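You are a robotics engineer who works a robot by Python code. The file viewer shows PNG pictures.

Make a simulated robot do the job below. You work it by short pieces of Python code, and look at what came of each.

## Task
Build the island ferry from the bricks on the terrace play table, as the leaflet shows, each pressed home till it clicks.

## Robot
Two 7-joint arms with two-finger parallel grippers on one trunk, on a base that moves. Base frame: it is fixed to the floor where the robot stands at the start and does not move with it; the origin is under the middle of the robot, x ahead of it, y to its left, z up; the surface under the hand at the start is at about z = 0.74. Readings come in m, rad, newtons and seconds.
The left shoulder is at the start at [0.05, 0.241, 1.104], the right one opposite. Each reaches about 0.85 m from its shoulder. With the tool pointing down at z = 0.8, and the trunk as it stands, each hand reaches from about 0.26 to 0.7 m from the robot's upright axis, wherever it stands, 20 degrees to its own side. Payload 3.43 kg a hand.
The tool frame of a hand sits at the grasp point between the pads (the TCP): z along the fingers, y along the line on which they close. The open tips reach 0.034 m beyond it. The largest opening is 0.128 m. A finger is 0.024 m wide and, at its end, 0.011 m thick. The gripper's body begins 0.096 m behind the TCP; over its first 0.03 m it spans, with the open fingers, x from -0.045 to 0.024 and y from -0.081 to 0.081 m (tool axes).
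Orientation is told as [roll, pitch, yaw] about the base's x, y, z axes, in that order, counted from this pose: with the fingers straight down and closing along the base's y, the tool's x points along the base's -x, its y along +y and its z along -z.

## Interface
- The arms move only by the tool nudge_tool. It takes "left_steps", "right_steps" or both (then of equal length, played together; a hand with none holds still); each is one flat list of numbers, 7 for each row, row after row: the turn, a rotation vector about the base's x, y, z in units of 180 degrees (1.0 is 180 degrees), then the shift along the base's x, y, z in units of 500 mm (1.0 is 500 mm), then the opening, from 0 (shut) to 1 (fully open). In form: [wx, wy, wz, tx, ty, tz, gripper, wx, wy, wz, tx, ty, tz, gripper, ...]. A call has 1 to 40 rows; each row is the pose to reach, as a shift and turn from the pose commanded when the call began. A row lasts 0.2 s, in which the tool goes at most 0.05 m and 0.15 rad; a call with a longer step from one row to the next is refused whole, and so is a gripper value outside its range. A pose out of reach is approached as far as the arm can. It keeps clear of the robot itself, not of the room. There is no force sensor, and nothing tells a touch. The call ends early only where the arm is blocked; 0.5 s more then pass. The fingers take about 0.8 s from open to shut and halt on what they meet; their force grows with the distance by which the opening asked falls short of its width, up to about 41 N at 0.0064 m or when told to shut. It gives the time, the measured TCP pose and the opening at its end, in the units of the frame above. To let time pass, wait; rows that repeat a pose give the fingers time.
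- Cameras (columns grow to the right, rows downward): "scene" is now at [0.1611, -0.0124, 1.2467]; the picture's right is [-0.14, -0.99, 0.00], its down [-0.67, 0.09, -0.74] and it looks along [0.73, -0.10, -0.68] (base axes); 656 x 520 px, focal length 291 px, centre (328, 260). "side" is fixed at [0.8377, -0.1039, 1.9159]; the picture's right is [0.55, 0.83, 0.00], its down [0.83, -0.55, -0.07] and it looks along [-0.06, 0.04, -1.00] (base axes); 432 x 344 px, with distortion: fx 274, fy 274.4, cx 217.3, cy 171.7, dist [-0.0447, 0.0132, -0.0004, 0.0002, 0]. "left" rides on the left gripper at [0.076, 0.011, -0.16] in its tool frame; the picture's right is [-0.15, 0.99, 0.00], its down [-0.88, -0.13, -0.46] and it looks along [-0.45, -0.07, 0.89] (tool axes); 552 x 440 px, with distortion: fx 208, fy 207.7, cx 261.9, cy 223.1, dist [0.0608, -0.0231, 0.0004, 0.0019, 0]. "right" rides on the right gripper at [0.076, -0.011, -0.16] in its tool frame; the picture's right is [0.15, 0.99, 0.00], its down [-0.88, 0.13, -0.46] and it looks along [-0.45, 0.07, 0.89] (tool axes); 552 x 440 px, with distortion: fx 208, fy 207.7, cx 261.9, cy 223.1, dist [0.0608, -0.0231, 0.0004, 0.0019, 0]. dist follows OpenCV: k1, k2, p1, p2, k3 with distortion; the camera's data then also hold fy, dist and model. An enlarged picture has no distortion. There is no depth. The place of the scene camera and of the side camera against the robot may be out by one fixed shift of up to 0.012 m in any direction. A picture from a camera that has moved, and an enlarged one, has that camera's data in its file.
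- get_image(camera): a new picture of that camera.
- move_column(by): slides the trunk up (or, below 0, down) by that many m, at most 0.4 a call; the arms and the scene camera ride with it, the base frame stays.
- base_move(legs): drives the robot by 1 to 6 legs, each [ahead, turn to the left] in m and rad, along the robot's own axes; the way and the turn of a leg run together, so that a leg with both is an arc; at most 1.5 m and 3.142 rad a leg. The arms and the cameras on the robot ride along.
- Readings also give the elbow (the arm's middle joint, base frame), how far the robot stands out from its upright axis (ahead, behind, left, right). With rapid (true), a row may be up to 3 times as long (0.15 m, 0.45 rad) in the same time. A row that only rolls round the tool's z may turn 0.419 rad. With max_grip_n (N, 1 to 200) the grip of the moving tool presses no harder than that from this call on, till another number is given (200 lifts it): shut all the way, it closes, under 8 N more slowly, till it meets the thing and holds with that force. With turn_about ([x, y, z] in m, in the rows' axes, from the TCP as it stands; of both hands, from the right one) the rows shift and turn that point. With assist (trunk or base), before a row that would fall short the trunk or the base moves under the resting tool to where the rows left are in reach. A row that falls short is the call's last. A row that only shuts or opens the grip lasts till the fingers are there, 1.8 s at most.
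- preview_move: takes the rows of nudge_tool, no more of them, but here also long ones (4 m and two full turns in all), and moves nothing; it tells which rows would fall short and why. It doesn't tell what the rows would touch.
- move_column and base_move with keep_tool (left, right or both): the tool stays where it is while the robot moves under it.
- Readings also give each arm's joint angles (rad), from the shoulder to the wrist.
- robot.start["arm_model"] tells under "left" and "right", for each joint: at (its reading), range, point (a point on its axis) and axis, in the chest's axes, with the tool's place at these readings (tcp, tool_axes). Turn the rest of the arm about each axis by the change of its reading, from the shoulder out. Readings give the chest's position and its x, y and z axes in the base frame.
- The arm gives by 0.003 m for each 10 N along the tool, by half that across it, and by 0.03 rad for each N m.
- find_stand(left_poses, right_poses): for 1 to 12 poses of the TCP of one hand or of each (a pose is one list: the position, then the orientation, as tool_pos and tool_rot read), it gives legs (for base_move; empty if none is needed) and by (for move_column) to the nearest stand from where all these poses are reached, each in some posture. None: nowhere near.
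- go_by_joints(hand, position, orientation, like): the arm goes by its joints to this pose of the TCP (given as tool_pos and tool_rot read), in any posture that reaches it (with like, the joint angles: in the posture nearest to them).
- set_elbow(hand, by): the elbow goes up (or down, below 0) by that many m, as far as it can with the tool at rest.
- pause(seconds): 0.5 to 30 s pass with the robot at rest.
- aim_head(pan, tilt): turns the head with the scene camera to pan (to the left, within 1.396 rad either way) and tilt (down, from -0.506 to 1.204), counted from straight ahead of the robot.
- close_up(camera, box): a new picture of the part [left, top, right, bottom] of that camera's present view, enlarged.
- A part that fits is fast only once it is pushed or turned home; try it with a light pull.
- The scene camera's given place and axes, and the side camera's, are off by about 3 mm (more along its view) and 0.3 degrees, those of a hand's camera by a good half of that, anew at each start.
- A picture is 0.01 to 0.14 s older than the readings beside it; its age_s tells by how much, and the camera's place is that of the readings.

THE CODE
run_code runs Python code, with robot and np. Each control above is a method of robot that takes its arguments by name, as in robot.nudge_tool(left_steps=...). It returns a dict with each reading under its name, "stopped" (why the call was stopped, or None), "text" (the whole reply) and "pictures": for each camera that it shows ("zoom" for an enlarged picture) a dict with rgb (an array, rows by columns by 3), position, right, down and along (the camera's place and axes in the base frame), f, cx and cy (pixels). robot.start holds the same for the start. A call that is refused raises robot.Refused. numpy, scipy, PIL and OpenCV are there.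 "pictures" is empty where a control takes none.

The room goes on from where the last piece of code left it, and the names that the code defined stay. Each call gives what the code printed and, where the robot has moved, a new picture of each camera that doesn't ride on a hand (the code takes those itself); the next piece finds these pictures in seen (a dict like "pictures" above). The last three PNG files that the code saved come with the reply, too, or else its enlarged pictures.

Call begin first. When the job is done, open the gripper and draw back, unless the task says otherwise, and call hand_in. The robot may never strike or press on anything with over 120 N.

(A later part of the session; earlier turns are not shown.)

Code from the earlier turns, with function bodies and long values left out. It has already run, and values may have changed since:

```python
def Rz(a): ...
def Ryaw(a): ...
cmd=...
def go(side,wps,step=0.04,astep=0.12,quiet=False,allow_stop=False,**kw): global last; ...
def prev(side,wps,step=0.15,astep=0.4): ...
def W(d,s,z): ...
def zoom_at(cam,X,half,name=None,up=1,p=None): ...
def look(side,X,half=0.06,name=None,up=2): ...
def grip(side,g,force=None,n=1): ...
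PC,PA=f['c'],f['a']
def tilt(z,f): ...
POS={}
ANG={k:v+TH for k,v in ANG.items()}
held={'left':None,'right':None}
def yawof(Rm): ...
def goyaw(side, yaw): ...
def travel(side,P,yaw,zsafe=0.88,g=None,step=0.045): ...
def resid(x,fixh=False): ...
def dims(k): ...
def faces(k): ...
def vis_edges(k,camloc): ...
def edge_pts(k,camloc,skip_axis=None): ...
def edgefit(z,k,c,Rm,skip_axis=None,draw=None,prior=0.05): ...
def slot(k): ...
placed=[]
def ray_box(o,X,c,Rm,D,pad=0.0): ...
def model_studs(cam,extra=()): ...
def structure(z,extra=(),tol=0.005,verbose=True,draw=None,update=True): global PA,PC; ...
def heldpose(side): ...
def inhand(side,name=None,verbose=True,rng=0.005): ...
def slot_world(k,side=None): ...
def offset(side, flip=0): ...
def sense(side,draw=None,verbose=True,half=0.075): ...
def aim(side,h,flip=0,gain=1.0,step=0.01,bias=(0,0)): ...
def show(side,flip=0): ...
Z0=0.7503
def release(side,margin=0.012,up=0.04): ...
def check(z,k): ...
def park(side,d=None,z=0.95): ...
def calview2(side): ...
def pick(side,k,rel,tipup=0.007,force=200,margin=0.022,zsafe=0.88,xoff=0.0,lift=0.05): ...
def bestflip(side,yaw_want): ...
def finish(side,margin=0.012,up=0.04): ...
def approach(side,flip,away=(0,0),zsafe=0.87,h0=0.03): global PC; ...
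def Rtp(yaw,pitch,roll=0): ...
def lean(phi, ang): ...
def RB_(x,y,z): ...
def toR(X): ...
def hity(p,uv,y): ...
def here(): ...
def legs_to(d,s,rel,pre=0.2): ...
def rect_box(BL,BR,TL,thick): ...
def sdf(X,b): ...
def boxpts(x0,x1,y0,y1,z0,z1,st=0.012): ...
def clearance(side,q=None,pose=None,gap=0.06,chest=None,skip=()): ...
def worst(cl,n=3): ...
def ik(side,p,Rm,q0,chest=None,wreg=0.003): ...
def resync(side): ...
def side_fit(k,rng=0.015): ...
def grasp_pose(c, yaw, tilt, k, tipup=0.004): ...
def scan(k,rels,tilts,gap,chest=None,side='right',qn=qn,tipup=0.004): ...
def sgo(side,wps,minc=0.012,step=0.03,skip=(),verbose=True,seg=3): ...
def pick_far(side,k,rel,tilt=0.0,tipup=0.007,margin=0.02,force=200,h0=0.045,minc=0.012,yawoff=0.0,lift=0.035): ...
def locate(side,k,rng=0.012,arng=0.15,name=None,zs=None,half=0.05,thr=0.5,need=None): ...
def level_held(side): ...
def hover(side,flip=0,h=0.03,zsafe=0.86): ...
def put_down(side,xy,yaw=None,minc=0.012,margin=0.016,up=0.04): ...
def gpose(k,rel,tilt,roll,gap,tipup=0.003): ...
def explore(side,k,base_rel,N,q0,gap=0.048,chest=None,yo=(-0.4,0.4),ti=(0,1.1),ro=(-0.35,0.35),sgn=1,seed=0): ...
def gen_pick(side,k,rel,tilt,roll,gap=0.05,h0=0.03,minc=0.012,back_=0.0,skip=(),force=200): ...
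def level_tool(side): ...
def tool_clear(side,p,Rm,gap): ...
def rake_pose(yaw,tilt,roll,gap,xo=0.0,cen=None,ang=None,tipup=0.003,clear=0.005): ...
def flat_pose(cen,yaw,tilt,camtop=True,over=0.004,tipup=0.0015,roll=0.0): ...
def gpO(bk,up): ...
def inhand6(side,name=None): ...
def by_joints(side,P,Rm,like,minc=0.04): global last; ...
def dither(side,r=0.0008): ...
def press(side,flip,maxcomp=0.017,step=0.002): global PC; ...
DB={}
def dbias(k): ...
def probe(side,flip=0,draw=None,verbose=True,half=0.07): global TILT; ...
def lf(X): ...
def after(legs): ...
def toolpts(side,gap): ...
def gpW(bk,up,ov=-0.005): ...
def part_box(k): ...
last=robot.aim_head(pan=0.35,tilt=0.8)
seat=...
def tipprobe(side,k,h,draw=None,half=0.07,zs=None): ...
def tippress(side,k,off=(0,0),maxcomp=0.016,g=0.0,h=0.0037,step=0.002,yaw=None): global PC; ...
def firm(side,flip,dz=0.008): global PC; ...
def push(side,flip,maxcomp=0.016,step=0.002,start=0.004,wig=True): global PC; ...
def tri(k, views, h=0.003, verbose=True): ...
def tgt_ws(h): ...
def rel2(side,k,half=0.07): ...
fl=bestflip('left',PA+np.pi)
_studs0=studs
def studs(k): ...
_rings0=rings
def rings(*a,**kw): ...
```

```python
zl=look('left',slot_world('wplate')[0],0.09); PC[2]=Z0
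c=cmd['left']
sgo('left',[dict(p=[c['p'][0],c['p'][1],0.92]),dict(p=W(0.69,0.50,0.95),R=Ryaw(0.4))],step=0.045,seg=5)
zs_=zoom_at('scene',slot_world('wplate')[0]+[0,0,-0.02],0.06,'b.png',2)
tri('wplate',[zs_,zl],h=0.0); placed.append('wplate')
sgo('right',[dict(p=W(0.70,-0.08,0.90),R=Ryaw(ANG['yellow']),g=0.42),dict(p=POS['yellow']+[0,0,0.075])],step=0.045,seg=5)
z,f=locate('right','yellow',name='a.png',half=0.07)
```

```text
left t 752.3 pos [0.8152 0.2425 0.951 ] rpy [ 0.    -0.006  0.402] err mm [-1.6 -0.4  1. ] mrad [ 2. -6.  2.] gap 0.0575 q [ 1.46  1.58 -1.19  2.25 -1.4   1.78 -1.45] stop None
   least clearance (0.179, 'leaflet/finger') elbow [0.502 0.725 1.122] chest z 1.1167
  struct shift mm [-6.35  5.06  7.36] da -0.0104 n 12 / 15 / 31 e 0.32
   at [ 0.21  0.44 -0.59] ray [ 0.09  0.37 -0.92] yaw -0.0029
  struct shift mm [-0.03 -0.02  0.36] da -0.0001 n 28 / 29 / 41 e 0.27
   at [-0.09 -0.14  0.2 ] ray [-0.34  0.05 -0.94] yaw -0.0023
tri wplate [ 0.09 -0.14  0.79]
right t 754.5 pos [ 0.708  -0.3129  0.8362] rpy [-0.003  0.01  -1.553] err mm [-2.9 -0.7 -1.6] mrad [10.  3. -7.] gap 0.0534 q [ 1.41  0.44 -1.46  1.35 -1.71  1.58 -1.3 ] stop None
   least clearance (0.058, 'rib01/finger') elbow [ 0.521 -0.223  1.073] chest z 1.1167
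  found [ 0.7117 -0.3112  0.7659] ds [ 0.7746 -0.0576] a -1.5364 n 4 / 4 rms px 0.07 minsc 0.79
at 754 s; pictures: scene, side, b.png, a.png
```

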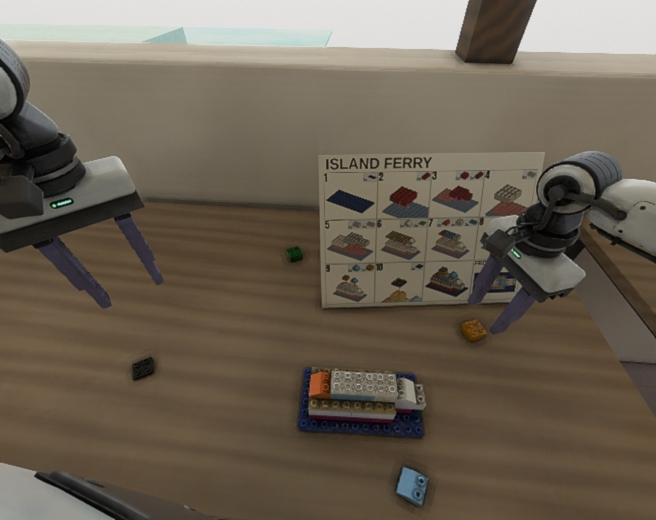

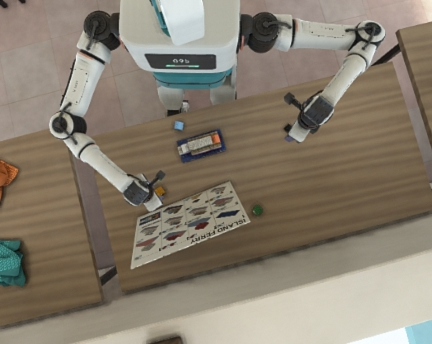

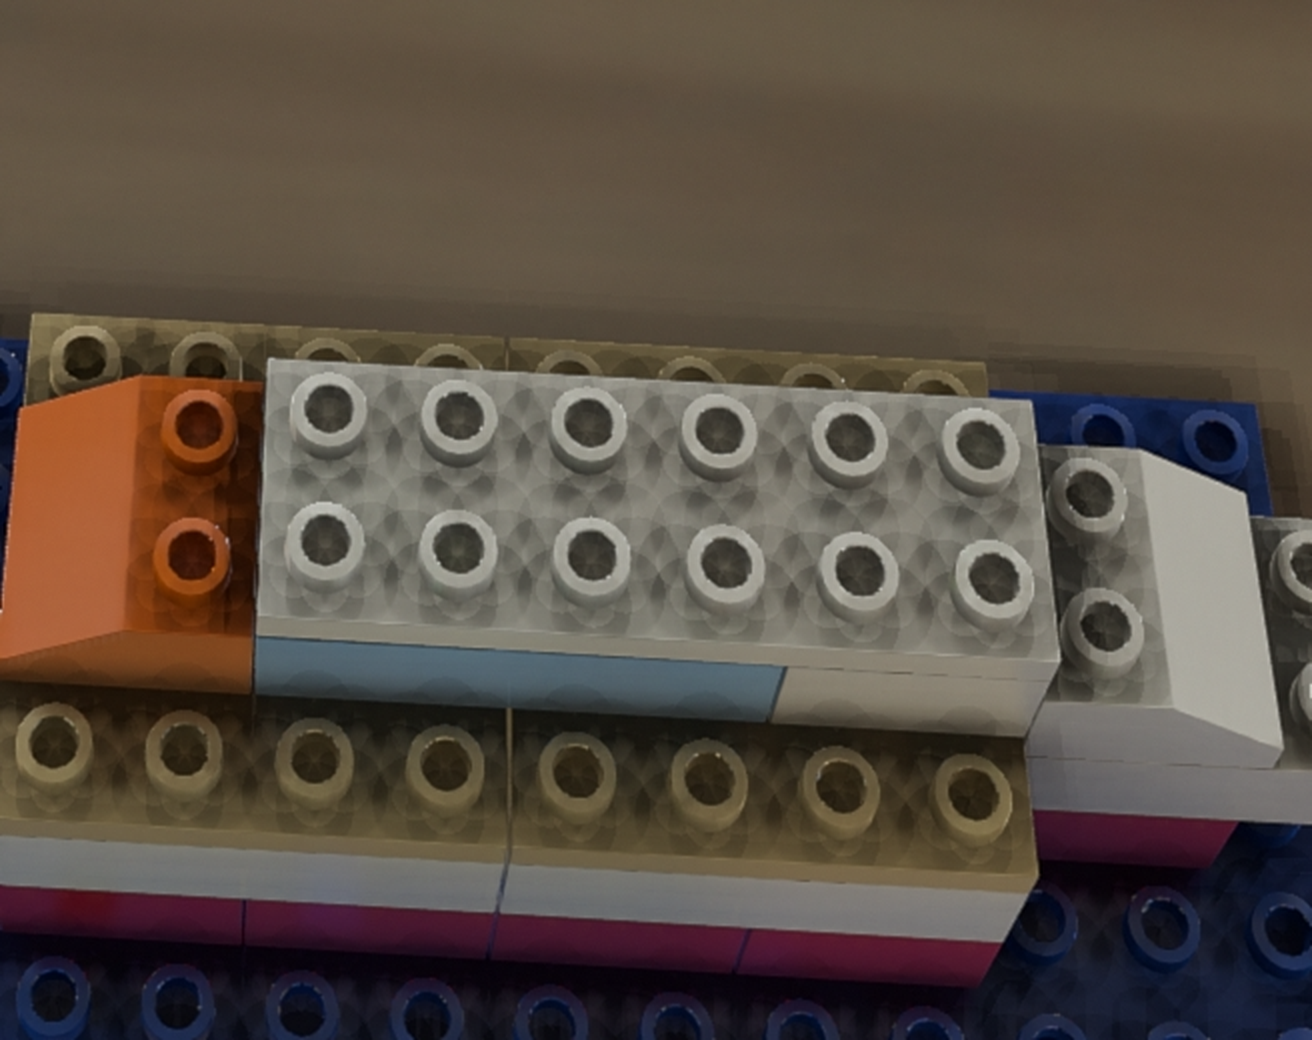

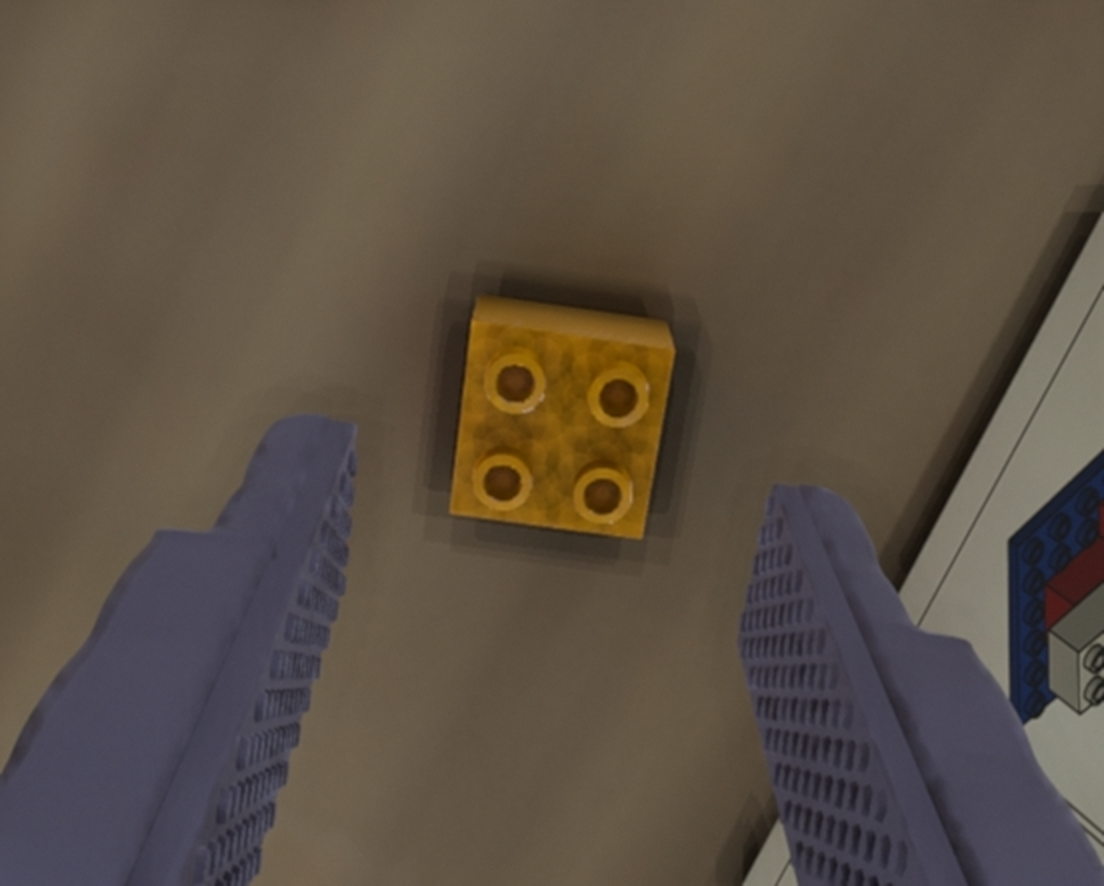

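```python
pick('right','yellow',0.0,tipup=0.005,margin=0.018,zsafe=0.82,lift=0.045)
level_held('right'); DB['yellow']=0.0002; PC[2]=Z0
sgo('right',[dict(p=W(0.72,-0.05,0.89)),dict(p=W(0.65,0.08,0.925),R=Ryaw(PA))],step=0.045,seg=5)
fl=bestflip('right',PA); print(fl)
approach('right',fl,away=(0,0),zsafe=0.92)
```

```text
right t 755.3 pos [ 0.7107 -0.3116  0.8275] rpy [-0.001  0.01  -1.538] err mm [-1.  -0.4 -1. ] mrad [10.  1. -2.] gap 0.0493 q [ 1.4   0.44 -1.47  1.34 -1.72  1.56 -1.31] stop None
  found [ 0.711  -0.3116  0.765 ] ds [ 0.7741 -0.0582] a -1.5435 n 4 / 4 rms px 0.09 minsc 0.86
  found [ 0.71   -0.3117  0.7644] ds [ 0.7732 -0.0586] a -1.5417 n 4 / 4 rms px 0.14 minsc 0.83
  found [ 0.7108 -0.3124  0.7637] ds [ 0.7741 -0.059 ] a -1.5428 n 4 / 4 rms px 0.23 minsc 0.81
  found [ 0.7105 -0.3114  0.764 ] ds [ 0.7735 -0.0582] a -1.5397 n 4 / 4 rms px 0.22 minsc 0.84
  found [ 0.71   -0.3117  0.7643] ds [ 0.7732 -0.0586] a -1.5392 n 4 / 4 rms px 0.21 minsc 0.83
  in hand mm [ 0.24 -0.56 14.72] ring [-0.06 -0.49 15.5 ] a 0.0035 0.0008 n 4 tilt(tool x,y) [ 0.024 -0.004] fit 0.21 0.74
gap 0.0305
right t 760.1 pos [ 0.7093 -0.31    0.8244] rpy [-0.003  0.009 -1.548] err mm [-1.2  1.6 -0.6] mrad [ 9.  3. -8.] gap 0.0304 q [ 1.39  0.44 -1.47  1.35 -1.73  1.56 -1.3 ] stop None
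  in hand mm [-0.9   0.04 16.8 ] ring [-0.22 -0.03 15.51] a 0.0054 -0.0002 n 4 tilt(tool x,y) [ 0.005 -0.011] fit 0.3 0.65
right t 762.2 pos [ 0.6394 -0.1385  0.9244] rpy [-0.001  0.003 -1.875] err mm [-0.4  1.6 -0.6] mrad [ 3.  0. -5.] gap 0.0304 q [ 1.52  0.34 -1.38  1.87 -1.56  1.75 -0.34] stop None
   least clearance (0.189, 'leaflet/finger') elbow [ 0.541 -0.196  1.108] chest z 1.1167
0
right t 763.8 pos [ 0.6543 -0.027   0.8865] rpy [-0.003  0.006 -1.881] err mm [-0.2  1.  -0.2] mrad [ 7.  1. -6.] gap 0.0304 q [ 1.48  0.02 -1.48  1.77 -1.64  1.67 -0.12] stop None
z 0.8867 rd 0.8865 | off [-0.67  1.51 29.82] yaw -0.0009 | hand [-0.5 -0.1 16.4] | PCz 0.7509 n 20 e 0.34 tilt [ 3. -6.]
z 0.8839 rd 0.8835 | off [ 0.06  0.42 26.95] yaw -0.0030 | hand [-0.4 -0.1 16.2] | PCz 0.7512 n 20 e 0.29 tilt [ 2. -6.]
z 0.8659 rd 0.8660 | off [ 1.22 -0.65  9.1 ] yaw -0.0040 | hand [-0.3 -0.1 15.8] | PCz 0.7515 n 24 e 0.34 tilt [ 3. -6.]
z 0.8636 rd 0.8629 | off [-0.39 -0.59  6.85] yaw 0.0048 | hand [-0.2 -0.1 15.6] | PCz 0.7516 n 22 e 0.31 tilt [ 3. -5.]
at 766 s; pictures: scene, side, c.png, a.png
```

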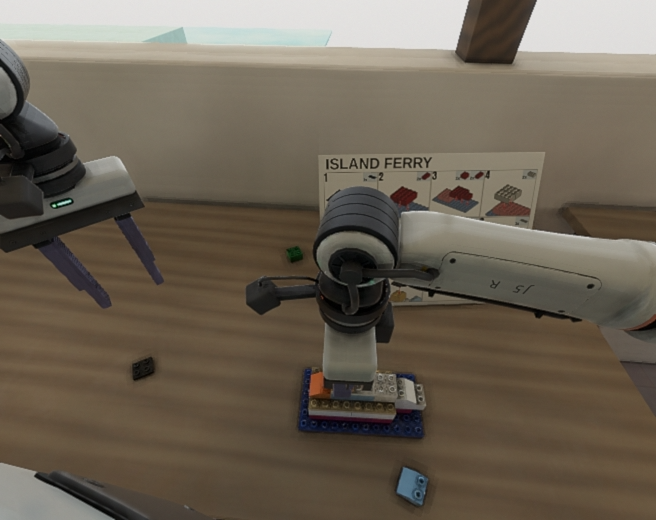

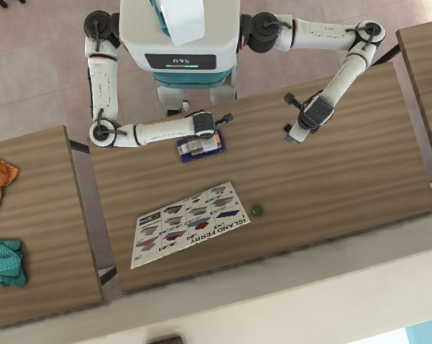

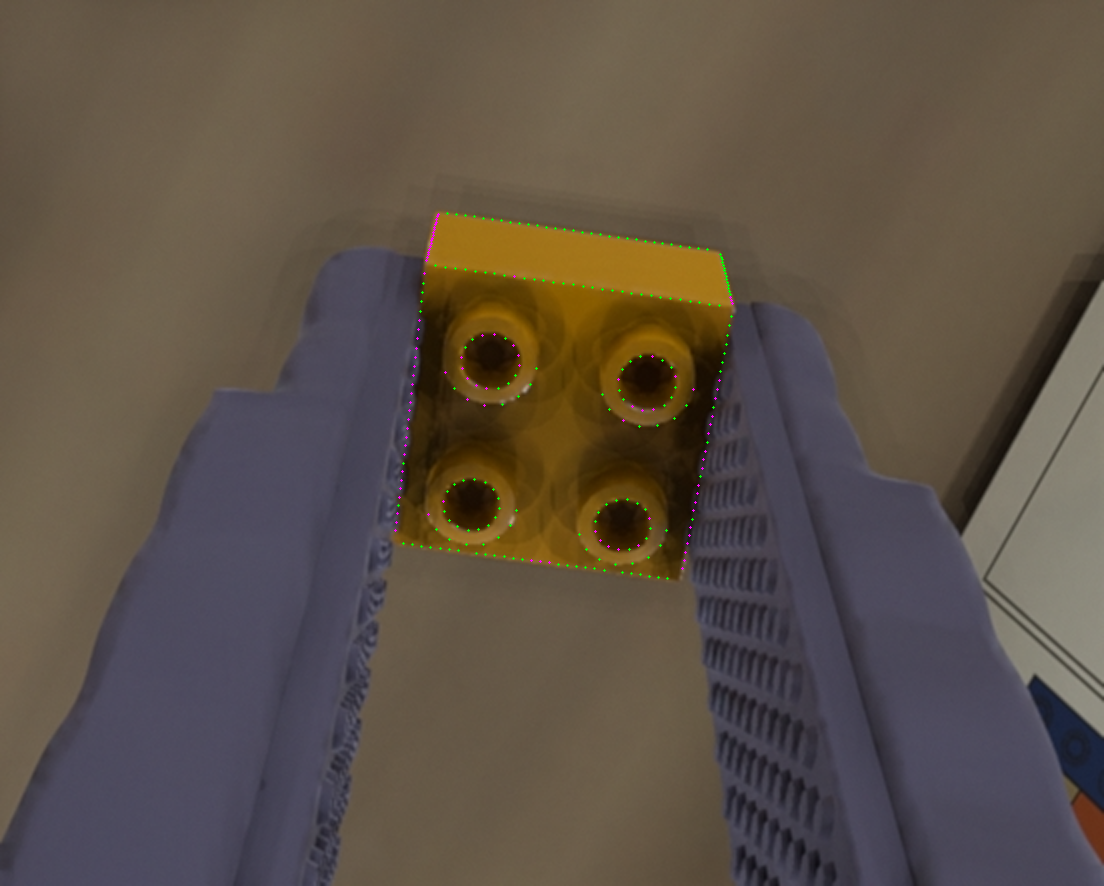

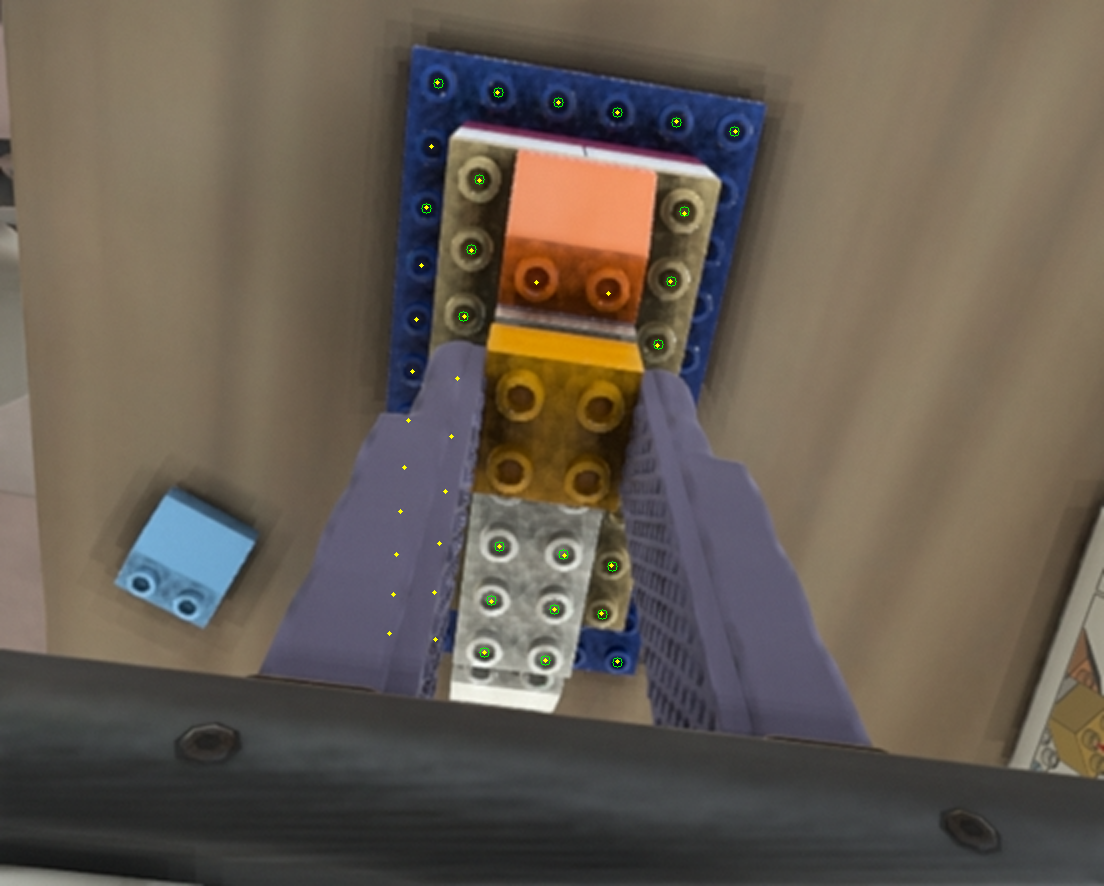

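```python
ck=press('right',fl,maxcomp=0.007)
```

```text
z 0.8600 rd 0.8594 | off [-0.41 -0.2   3.96] yaw 0.0040 | hand [-0.1 -0.1 15.4] | PCz 0.7510 n 22 e 0.35 tilt [ 4. -6.]
z 0.8580 rd 0.8590 | off [-0.44 -0.22  3.58] yaw 0.0035 | hand [-0.  -0.2 15.3] | PCz 0.7495 n 21 e 0.27 tilt [ 2. -5.]
z 0.8560 rd 0.8592 | off [-0.45 -0.2   3.39] yaw 0.0026 | hand [ 0.  -0.2 15.2] | PCz 0.7478 n 20 e 0.26 tilt [ 2. -4.]
  wiggle
z 0.8560 rd 0.8591 | off [-0.52 -0.13  3.22] yaw 0.0014 | hand [ 0.  -0.2 15.1] | PCz 0.7480 n 22 e 0.29 tilt [-1. -4.]
z 0.8540 rd 0.8579 | off [-0.49 -0.1   1.78] yaw 0.0007 | hand [ 0.  -0.2 15.1] | PCz 0.7475 n 21 e 0.28 tilt [-2. -5.]
z 0.8520 rd 0.8570 | off [-0.52 -0.13  0.73] yaw 0.0005 | hand [ 0.  -0.2 15.1] | PCz 0.7466 n 21 e 0.29 tilt [-3. -5.]
z 0.8565 rd 0.8569 | off [-0.6  -0.19  0.77] yaw 0.0009 | hand [ 0.1 -0.2 15. ] | PCz 0.7511 n 20 e 0.30 tilt [ 0. -6.]
clicked True comp mm 5.1
at 771 s; pictures: scene, side, a.png
```

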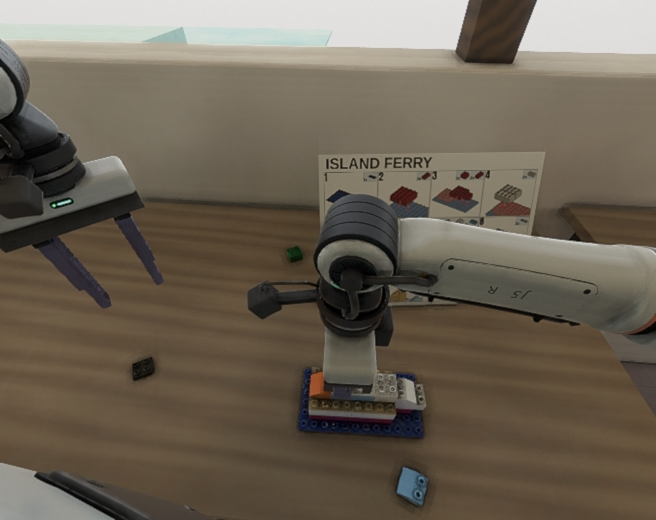

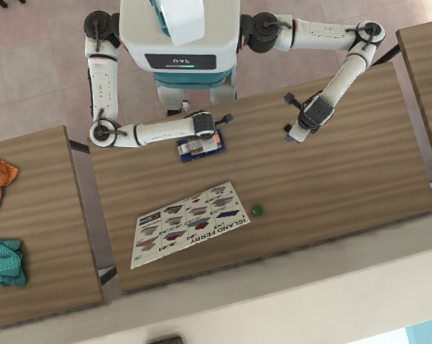

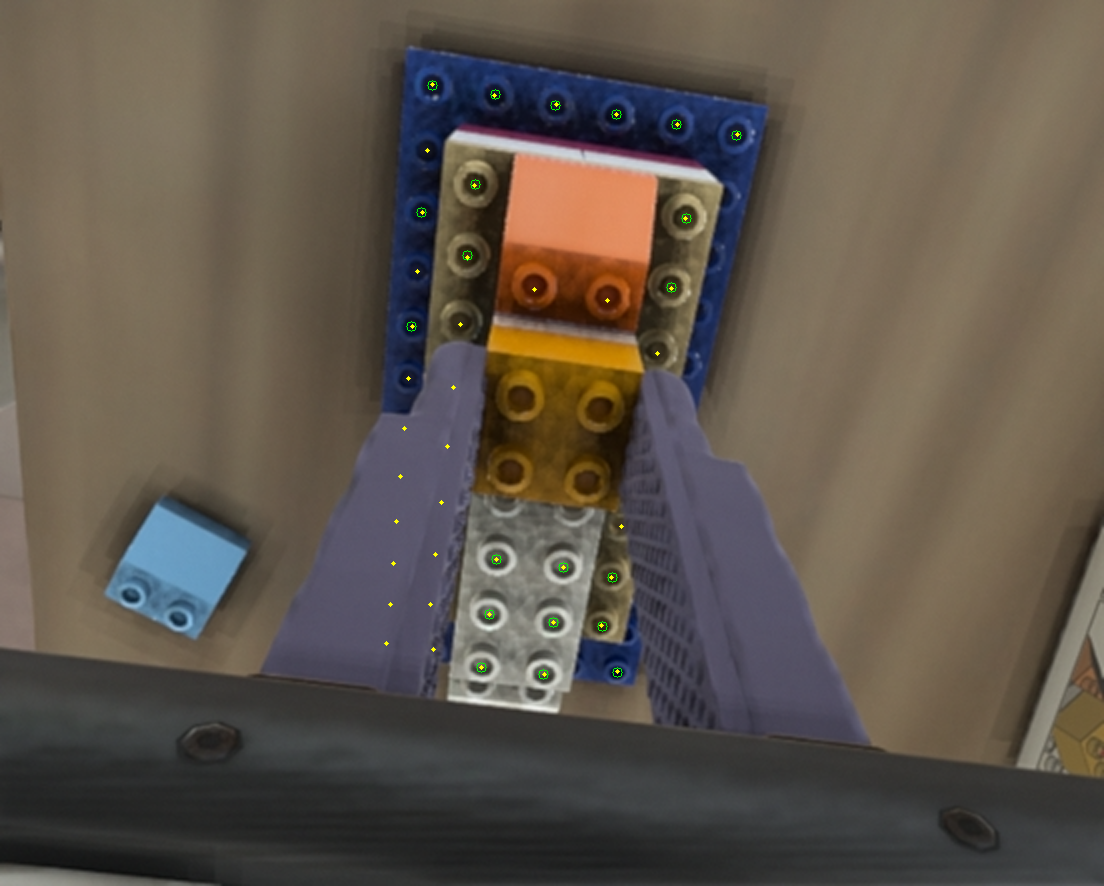

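```python
firm('right',fl,0.008); release('right',0.014,0.04); PC[2]=Z0
ps,a=slot_world('yellow'); zr=look('right',ps,0.09); structure(zr,[(ps,Rz(a),dims('yellow'))],tol=0.006,draw='a.png'); PC[2]=Z0
c=cmd['right']
sgo('right',[dict(p=[c['p'][0],c['p'][1],0.93]),dict(p=W(0.56,-0.02,0.93))],step=0.045,seg=5)
zs_=zoom_at('scene',ps+[0,0,-0.02],0.05,'b.png',2)
tri('yellow',[zs_,zr],h=0.0)
q0=np.array(last['right_joint angles'])
for yw in (ANG['lbslope'],ANG['lbslope']-np.pi):
    p=POS['lbslope']+[0,0,0.014]; dy=yw-yawof(cmd['right']['R']); q=q0.copy(); q[6]-=dy
    q,e=ik('right',p,Ryaw(yw),q); print(round(yw,2),round(e,4),q.round(2))
    prev('right',[dict(p=POS['lbslope']+[0,0,0.12],rv=np.array([0,0,dy])),dict(p=p)])
```

```text
z 0.8485 rd 0.8566 | off [-0.74 -0.21  0.35] yaw 0.0010 | hand [ 0.1 -0.2 15. ] | PCz 0.7436 n 22 e 0.34 tilt [ 0. -8.]
z 0.8565 rd 0.8566 | off [-0.75 -0.22  0.48] yaw 0.0009 | hand [ 0.1 -0.2 15. ] | PCz 0.7515 n 21 e 0.35 tilt [ 0. -7.]
  struct shift mm [ 0.02 -1.08  0.5 ] da 0.0003 n 31 / 33 / 41 e 0.37
right t 776.1 pos [ 0.5225 -0.207   0.9277] rpy [-0.001  0.008 -1.873] err mm [ 0.8 -2.4 -2.3] mrad [ 8. -1. -2.] gap 0.0454 q [ 1.54  0.79 -1.35  2.29 -1.46  1.72 -0.37] stop None
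   least clearance (0.269, 'foot/finger') elbow [ 0.443 -0.295  1.114] chest z 1.1168
  struct shift mm [-5.93  6.17  8.39] da -0.0062 n 23 / 24 / 39 e 0.43
   at [ 0.26  0.05 -0.05] ray [ 0.03  0.38 -0.92] yaw 0.0035
  struct shift mm [ 0.  -0.   0.5] da -0.0 n 31 / 35 / 41 e 0.36
   at [-0.62 -0.24  0.03] ray [ 0.33  0.05 -0.94] yaw 0.0031
tri yellow [-0.01  0.06 -0.77]
0.84 0.0001 [ 1.22  0.42 -1.68  2.29 -1.98  1.59 -2.71]
every row is in reach
-2.3 0.0001 [ 1.2   0.42 -1.67  2.29 -1.98  1.61  0.43]
every row is in reach
at 776 s; pictures: scene, side, a.png, b.png
```

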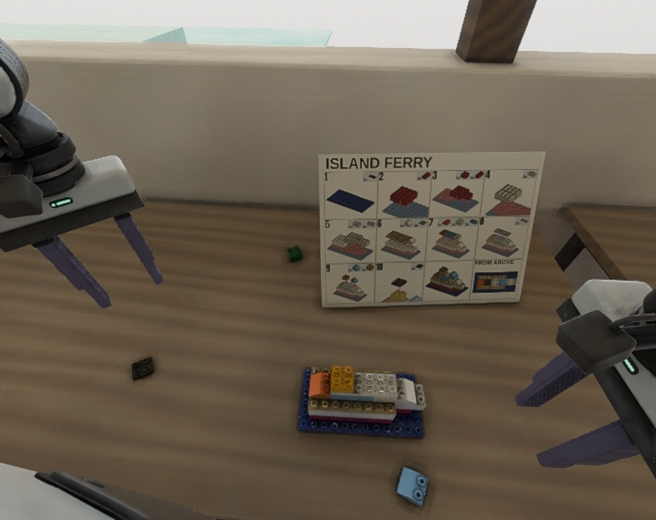

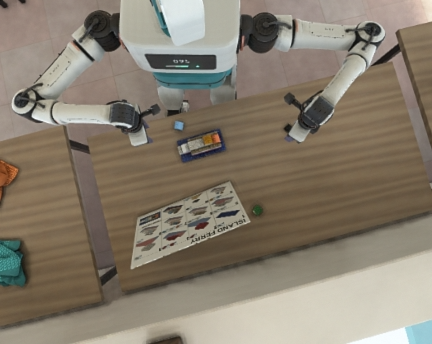

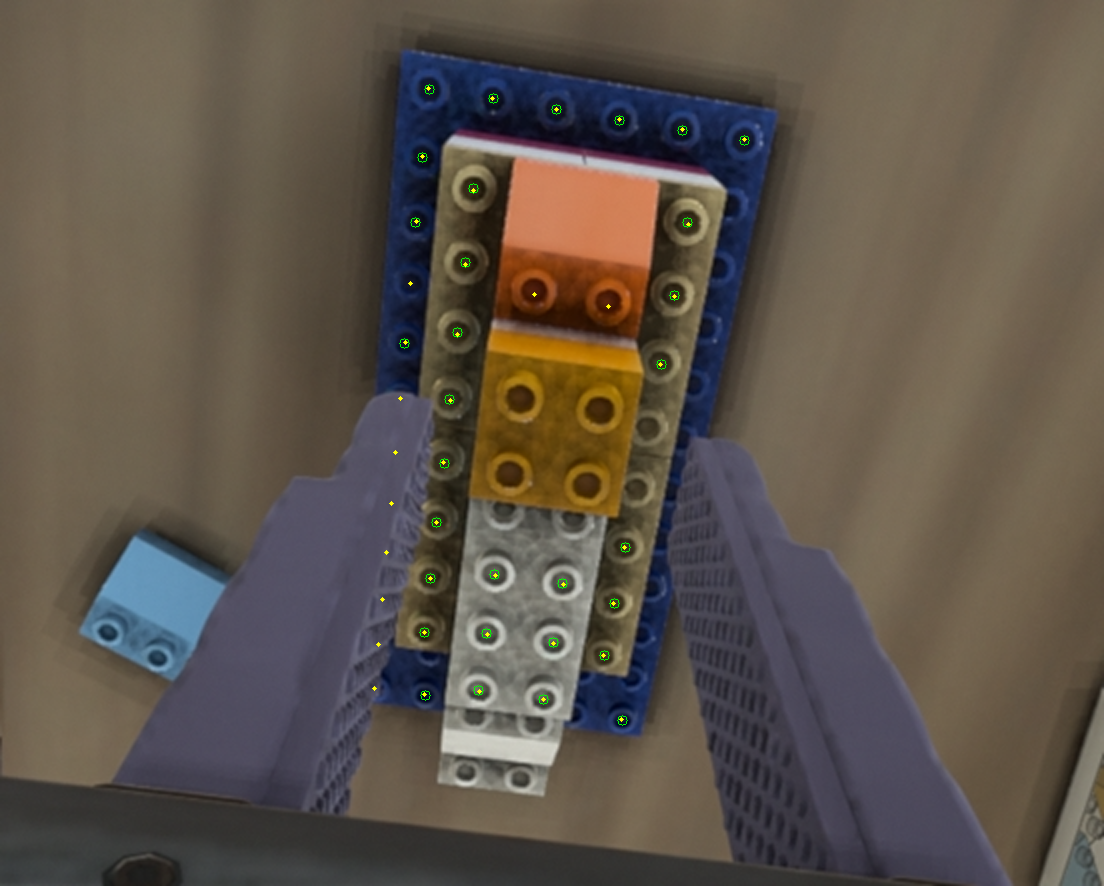

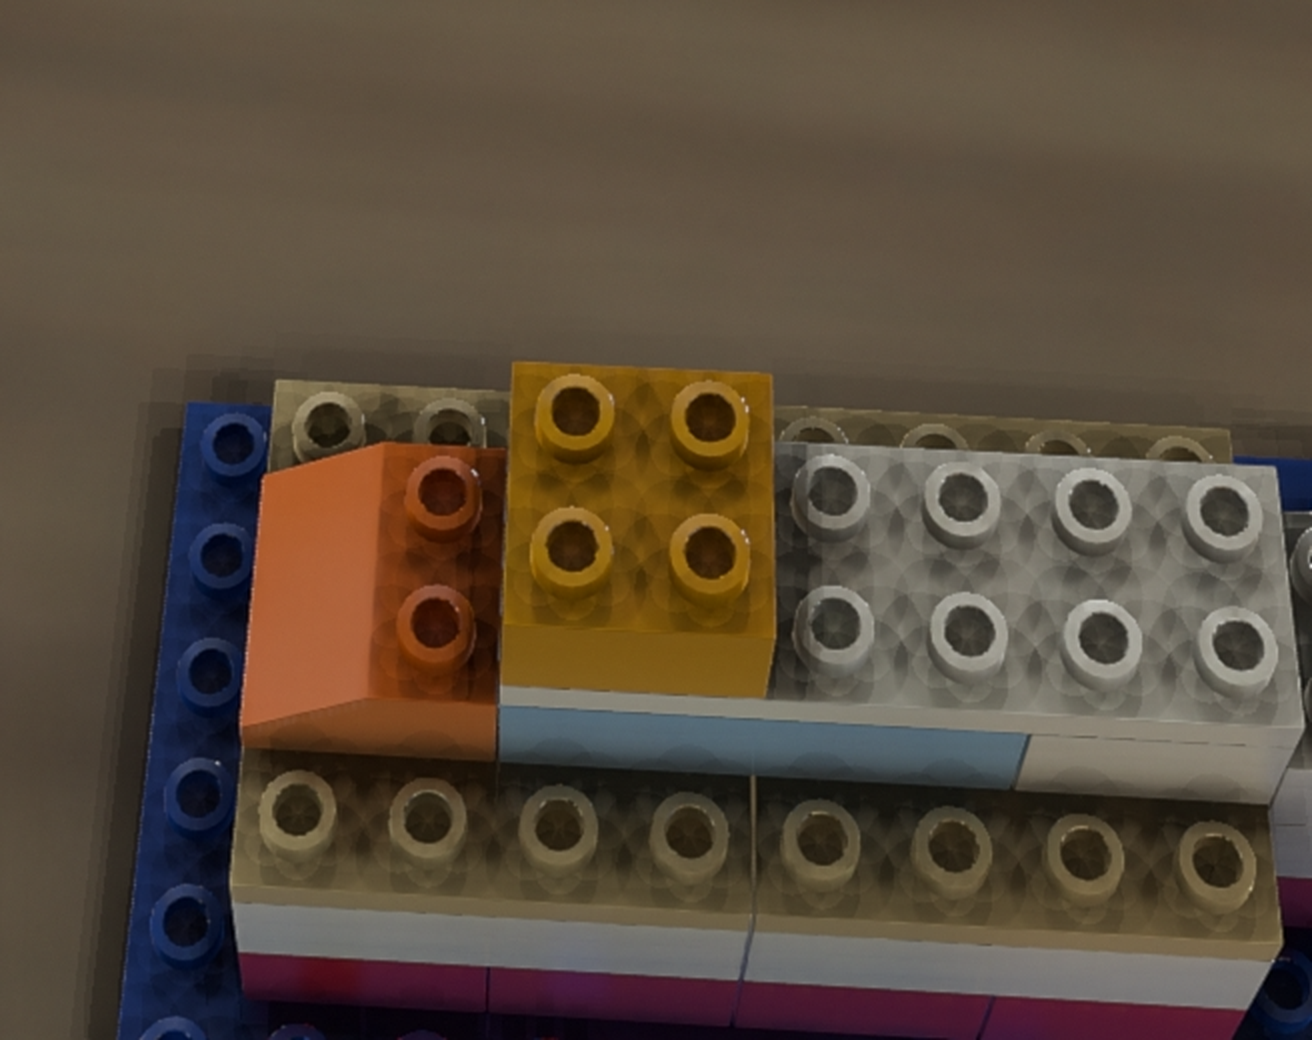

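```python
placed.append('yellow')
dy=ANG['lbslope']-yawof(cmd['right']['R'])
go('right',[dict(p=W(0.54,0.02,0.90),rv=np.array([0,0,dy]),g=0.4),dict(p=POS['lbslope']+[0,0,0.075])],step=0.035,astep=0.14)
z,f=locate('right','lbslope',name='a.png',half=0.07)
```

```text
right t 781.2 pos [ 0.5155 -0.088   0.8379] rpy [0.001 0.012 0.831] err mm [-2.4  0.5 -0.6] mrad [-8.  9. -6.] gap 0.0513 q [ 1.32  0.4  -1.56  2.34 -1.79  1.68 -2.66] stop None
  found [ 0.5221 -0.0889  0.7641] ds [0.5221 0.0893] a 0.8401 n 2 / 2 rms px 0.09 minsc 0.8
at 781 s; pictures: scene, side, a.png
```

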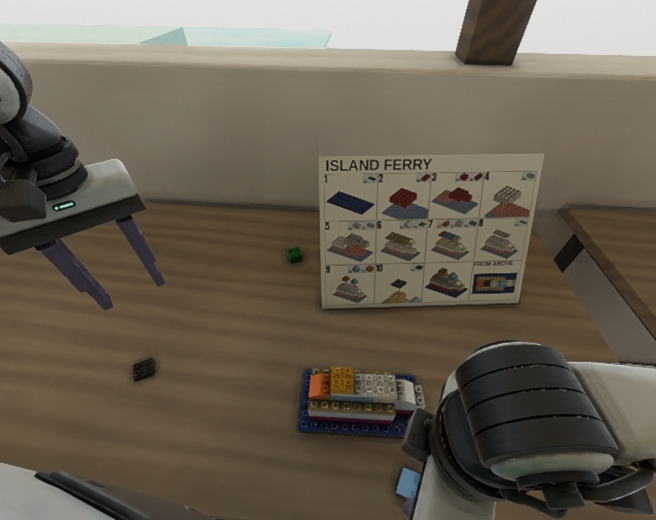

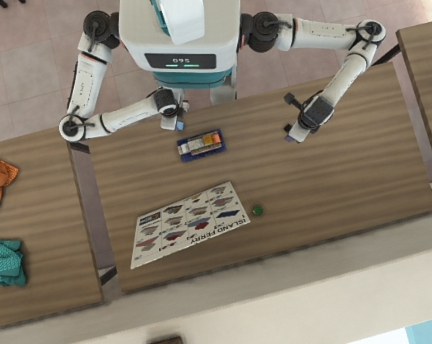

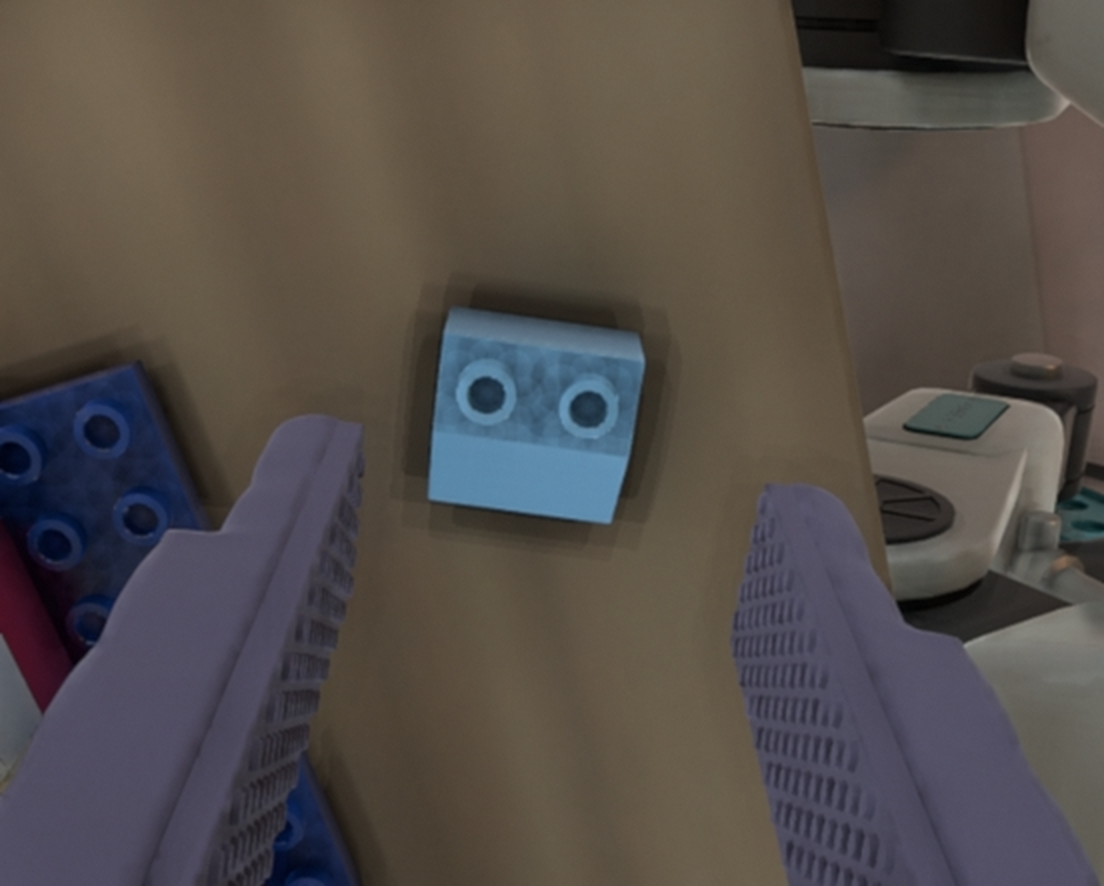

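```python
pick('right','lbslope',0.0,tipup=0.0035,margin=0.014,zsafe=0.82,lift=0.05)
print(cmd['right']['p'],POS['lbslope'])
```

```text
right t 781.9 pos [ 0.5208 -0.0894  0.8284] rpy [0.006 0.003 0.84 ] err mm [-1.3 -0.5 -0.1] mrad [ 2.  6. -0.] gap 0.0453 q [ 1.3   0.41 -1.57  2.32 -1.82  1.66 -2.69] stop None
  found [ 0.5216 -0.089   0.7639] ds [0.5216 0.089 ] a 0.8377 n 2 / 2 rms px 0.04 minsc 0.83
  found [ 0.521  -0.0897  0.7633] ds [0.5213 0.0881] a 0.8356 n 2 / 2 rms px 0.05 minsc 0.78
  found [ 0.5208 -0.0898  0.7634] ds [0.5211 0.0879] a 0.8435 n 2 / 2 rms px 0.01 minsc 0.79
  in hand mm [ 0.85  0.   12.62] ring [ 0.04  0.12 15.29] a 0.0062 0.0069 n 2 tilt(tool x,y) [0.008 0.002] fit 0.26 0.8
gap 0.0308
right t 786.0 pos [ 0.5217 -0.0881  0.8256] rpy [0.004 0.003 0.831] err mm [ 0.7  1.6 -2.7] mrad [ 0.  5. -5.] gap 0.0308 q [ 1.3   0.4  -1.58  2.32 -1.83  1.66 -2.68] stop None
  in hand mm [ 0.93 -0.08 12.93] ring [ 0.36  0.   14.98] a 0.0049 0.0034 n 2 tilt(tool x,y) [0.01 0.  ] fit 0.4 0.66
[ 0.521  -0.0897  0.8283] [ 0.5208 -0.0898  0.7634]
at 786 s; pictures: scene, side, c.png
```

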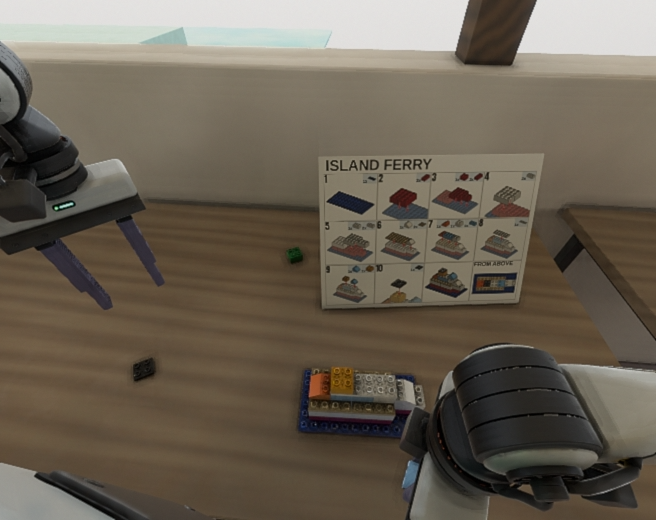

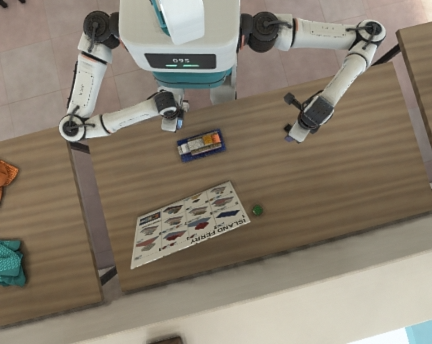

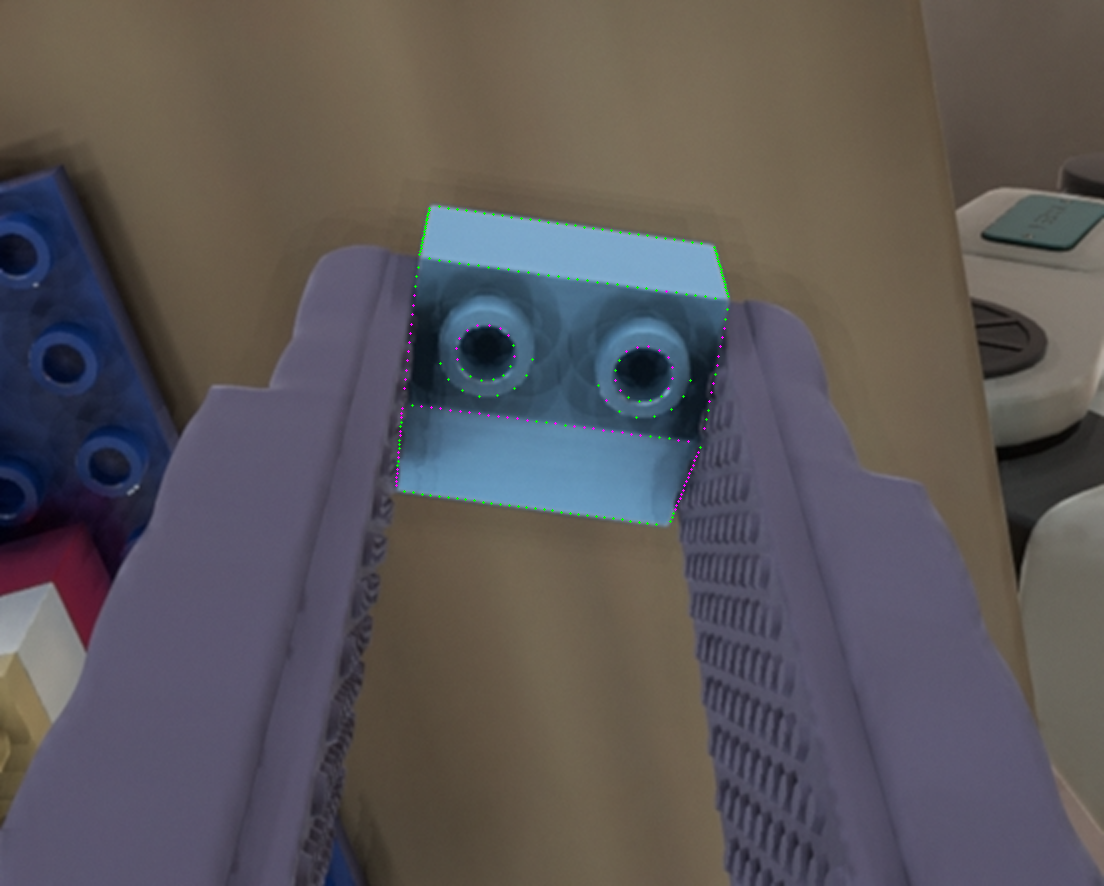

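```python
h=held['right']; h['c']=np.array([0.0008,0.0,0.0137]); level_held('right'); DB['lbslope']=0.0; PC[2]=Z0
c=cmd['right']; dy=PA-yawof(c['R'])
go('right',[dict(p=W(0.535,0.05,0.915)),dict(p=W(0.58,0.05,0.925),rv=np.array([0,0,dy]))],step=0.035,astep=0.14)
fl=0
approach('right',fl,away=(0,0),zsafe=0.92)
```

```text
right t 791.1 pos [ 0.5633 -0.1446  0.9258] rpy [ 0.005  0.009 -1.875] err mm [-0.5  0.6  0.8] mrad [ 7. -7. -3.] gap 0.0308 q [ 1.57  0.52 -1.41  2.18 -1.48  1.7  -0.2 ] stop None
right t 792.4 pos [ 0.6347 -0.0898  0.8855] rpy [ 0.001  0.003 -1.885] err mm [0.7 1.3 1.9] mrad [ 3. -2. -8.] gap 0.0308 q [ 1.52  0.23 -1.51  1.9  -1.61  1.63 -0.2 ] stop None
z 0.8836 rd 0.8855 | off [ 1.18  2.96 30.11] yaw -0.0042 | hand [ 0.8 -0.  13.7] | PCz 0.7502 n 16 e 0.21 tilt [ 2. -3.]
z 0.8805 rd 0.8815 | off [-0.16 -0.86 25.73] yaw 0.0033 | hand [ 0.7 -0.  13.8] | PCz 0.7514 n 19 e 0.27 tilt [ 1. -3.]
z 0.8808 rd 0.8817 | off [ 0.71 -0.95 25.76] yaw 0.0030 | hand [ 0.7 -0.1 13.8] | PCz 0.7516 n 17 e 0.29 tilt [ 2. -4.]
z 0.8640 rd 0.8658 | off [ 0.09 -0.48  9.85] yaw -0.0059 | hand [ 0.6 -0.1 13.8] | PCz 0.7508 n 17 e 0.29 tilt [ 2. -3.]
z 0.8610 rd 0.8622 | off [ 0.22 -0.56  6.82] yaw -0.0002 | hand [ 0.7 -0.1 13.8] | PCz 0.7507 n 17 e 0.36 tilt [ 1. -4.]
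at 795 s; pictures: scene, side, a.png
```

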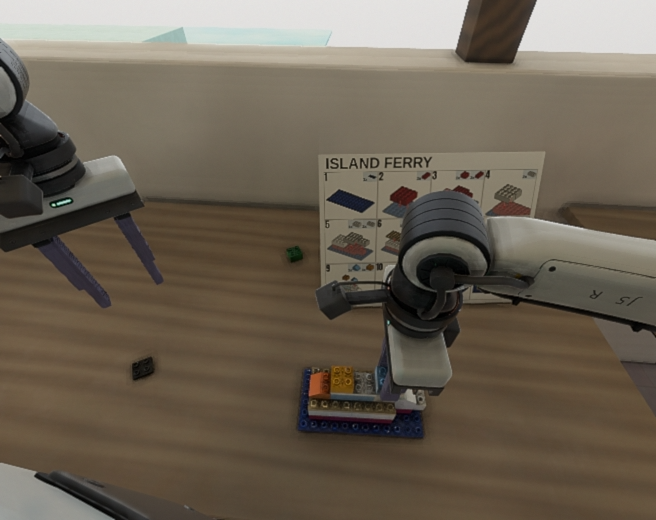

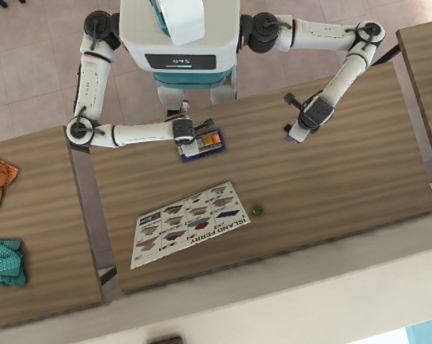

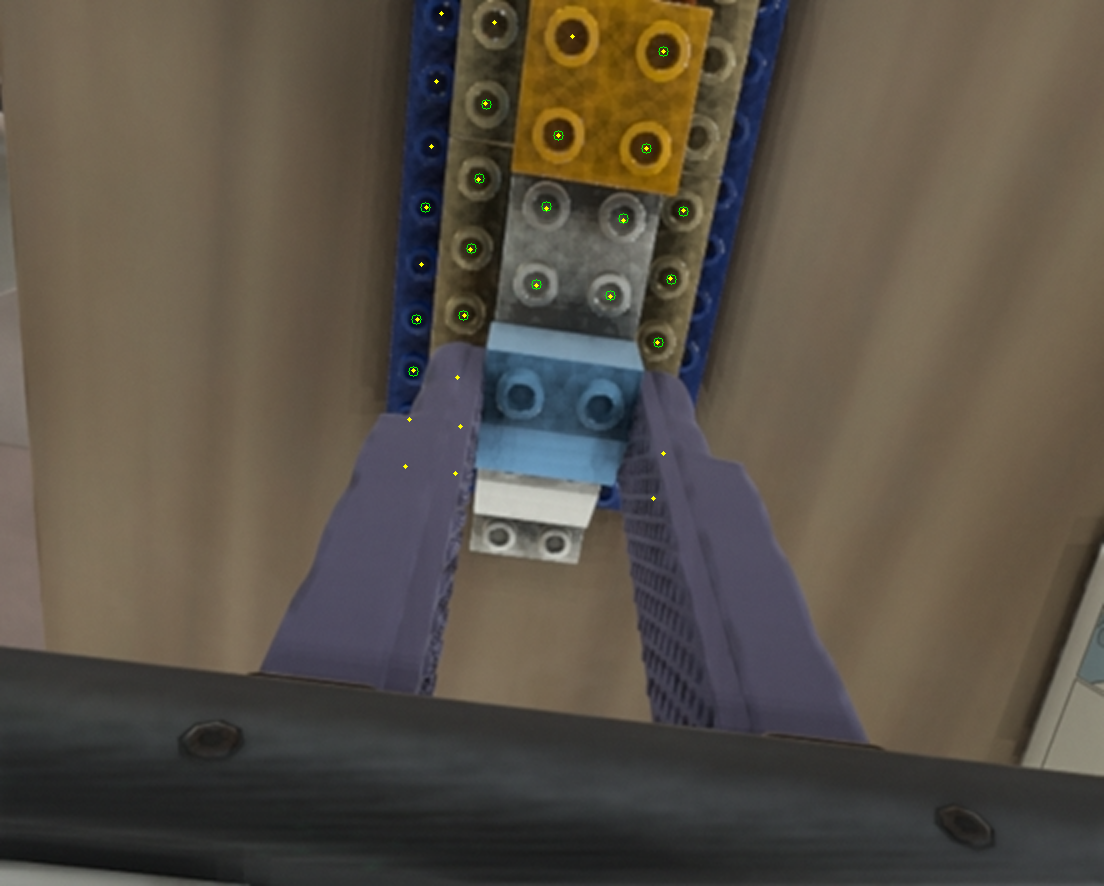

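```python
ck=press('right',fl,maxcomp=0.007)
```

```text
z 0.8573 rd 0.8584 | off [ 0.1  -0.03  3.5 ] yaw 0.0013 | hand [ 0.6 -0.1 13.8] | PCz 0.7504 n 15 e 0.34 tilt [ 0. -4.]
z 0.8553 rd 0.8579 | off [0.11 0.01 2.95] yaw 0.0014 | hand [ 0.6 -0.1 13.9] | PCz 0.7489 n 15 e 0.35 tilt [ 1. -5.]
z 0.8533 rd 0.8572 | off [0.15 0.09 1.99] yaw 0.0016 | hand [ 0.6 -0.1 13.9] | PCz 0.7479 n 17 e 0.37 tilt [-2. -6.]
z 0.8513 rd 0.8545 | off [ 0.16  0.03 -0.19] yaw 0.0010 | hand [ 0.6 -0.1 13.9] | PCz 0.7480 n 14 e 0.34 tilt [-1. -5.]
z 0.8535 rd 0.8545 | off [ 0.18  0.06 -0.46] yaw 0.0006 | hand [ 0.6 -0.1 13.9] | PCz 0.7505 n 16 e 0.36 tilt [-2. -5.]
clicked True comp mm 2.7
at 798 s; pictures: scene, side, a.png
```

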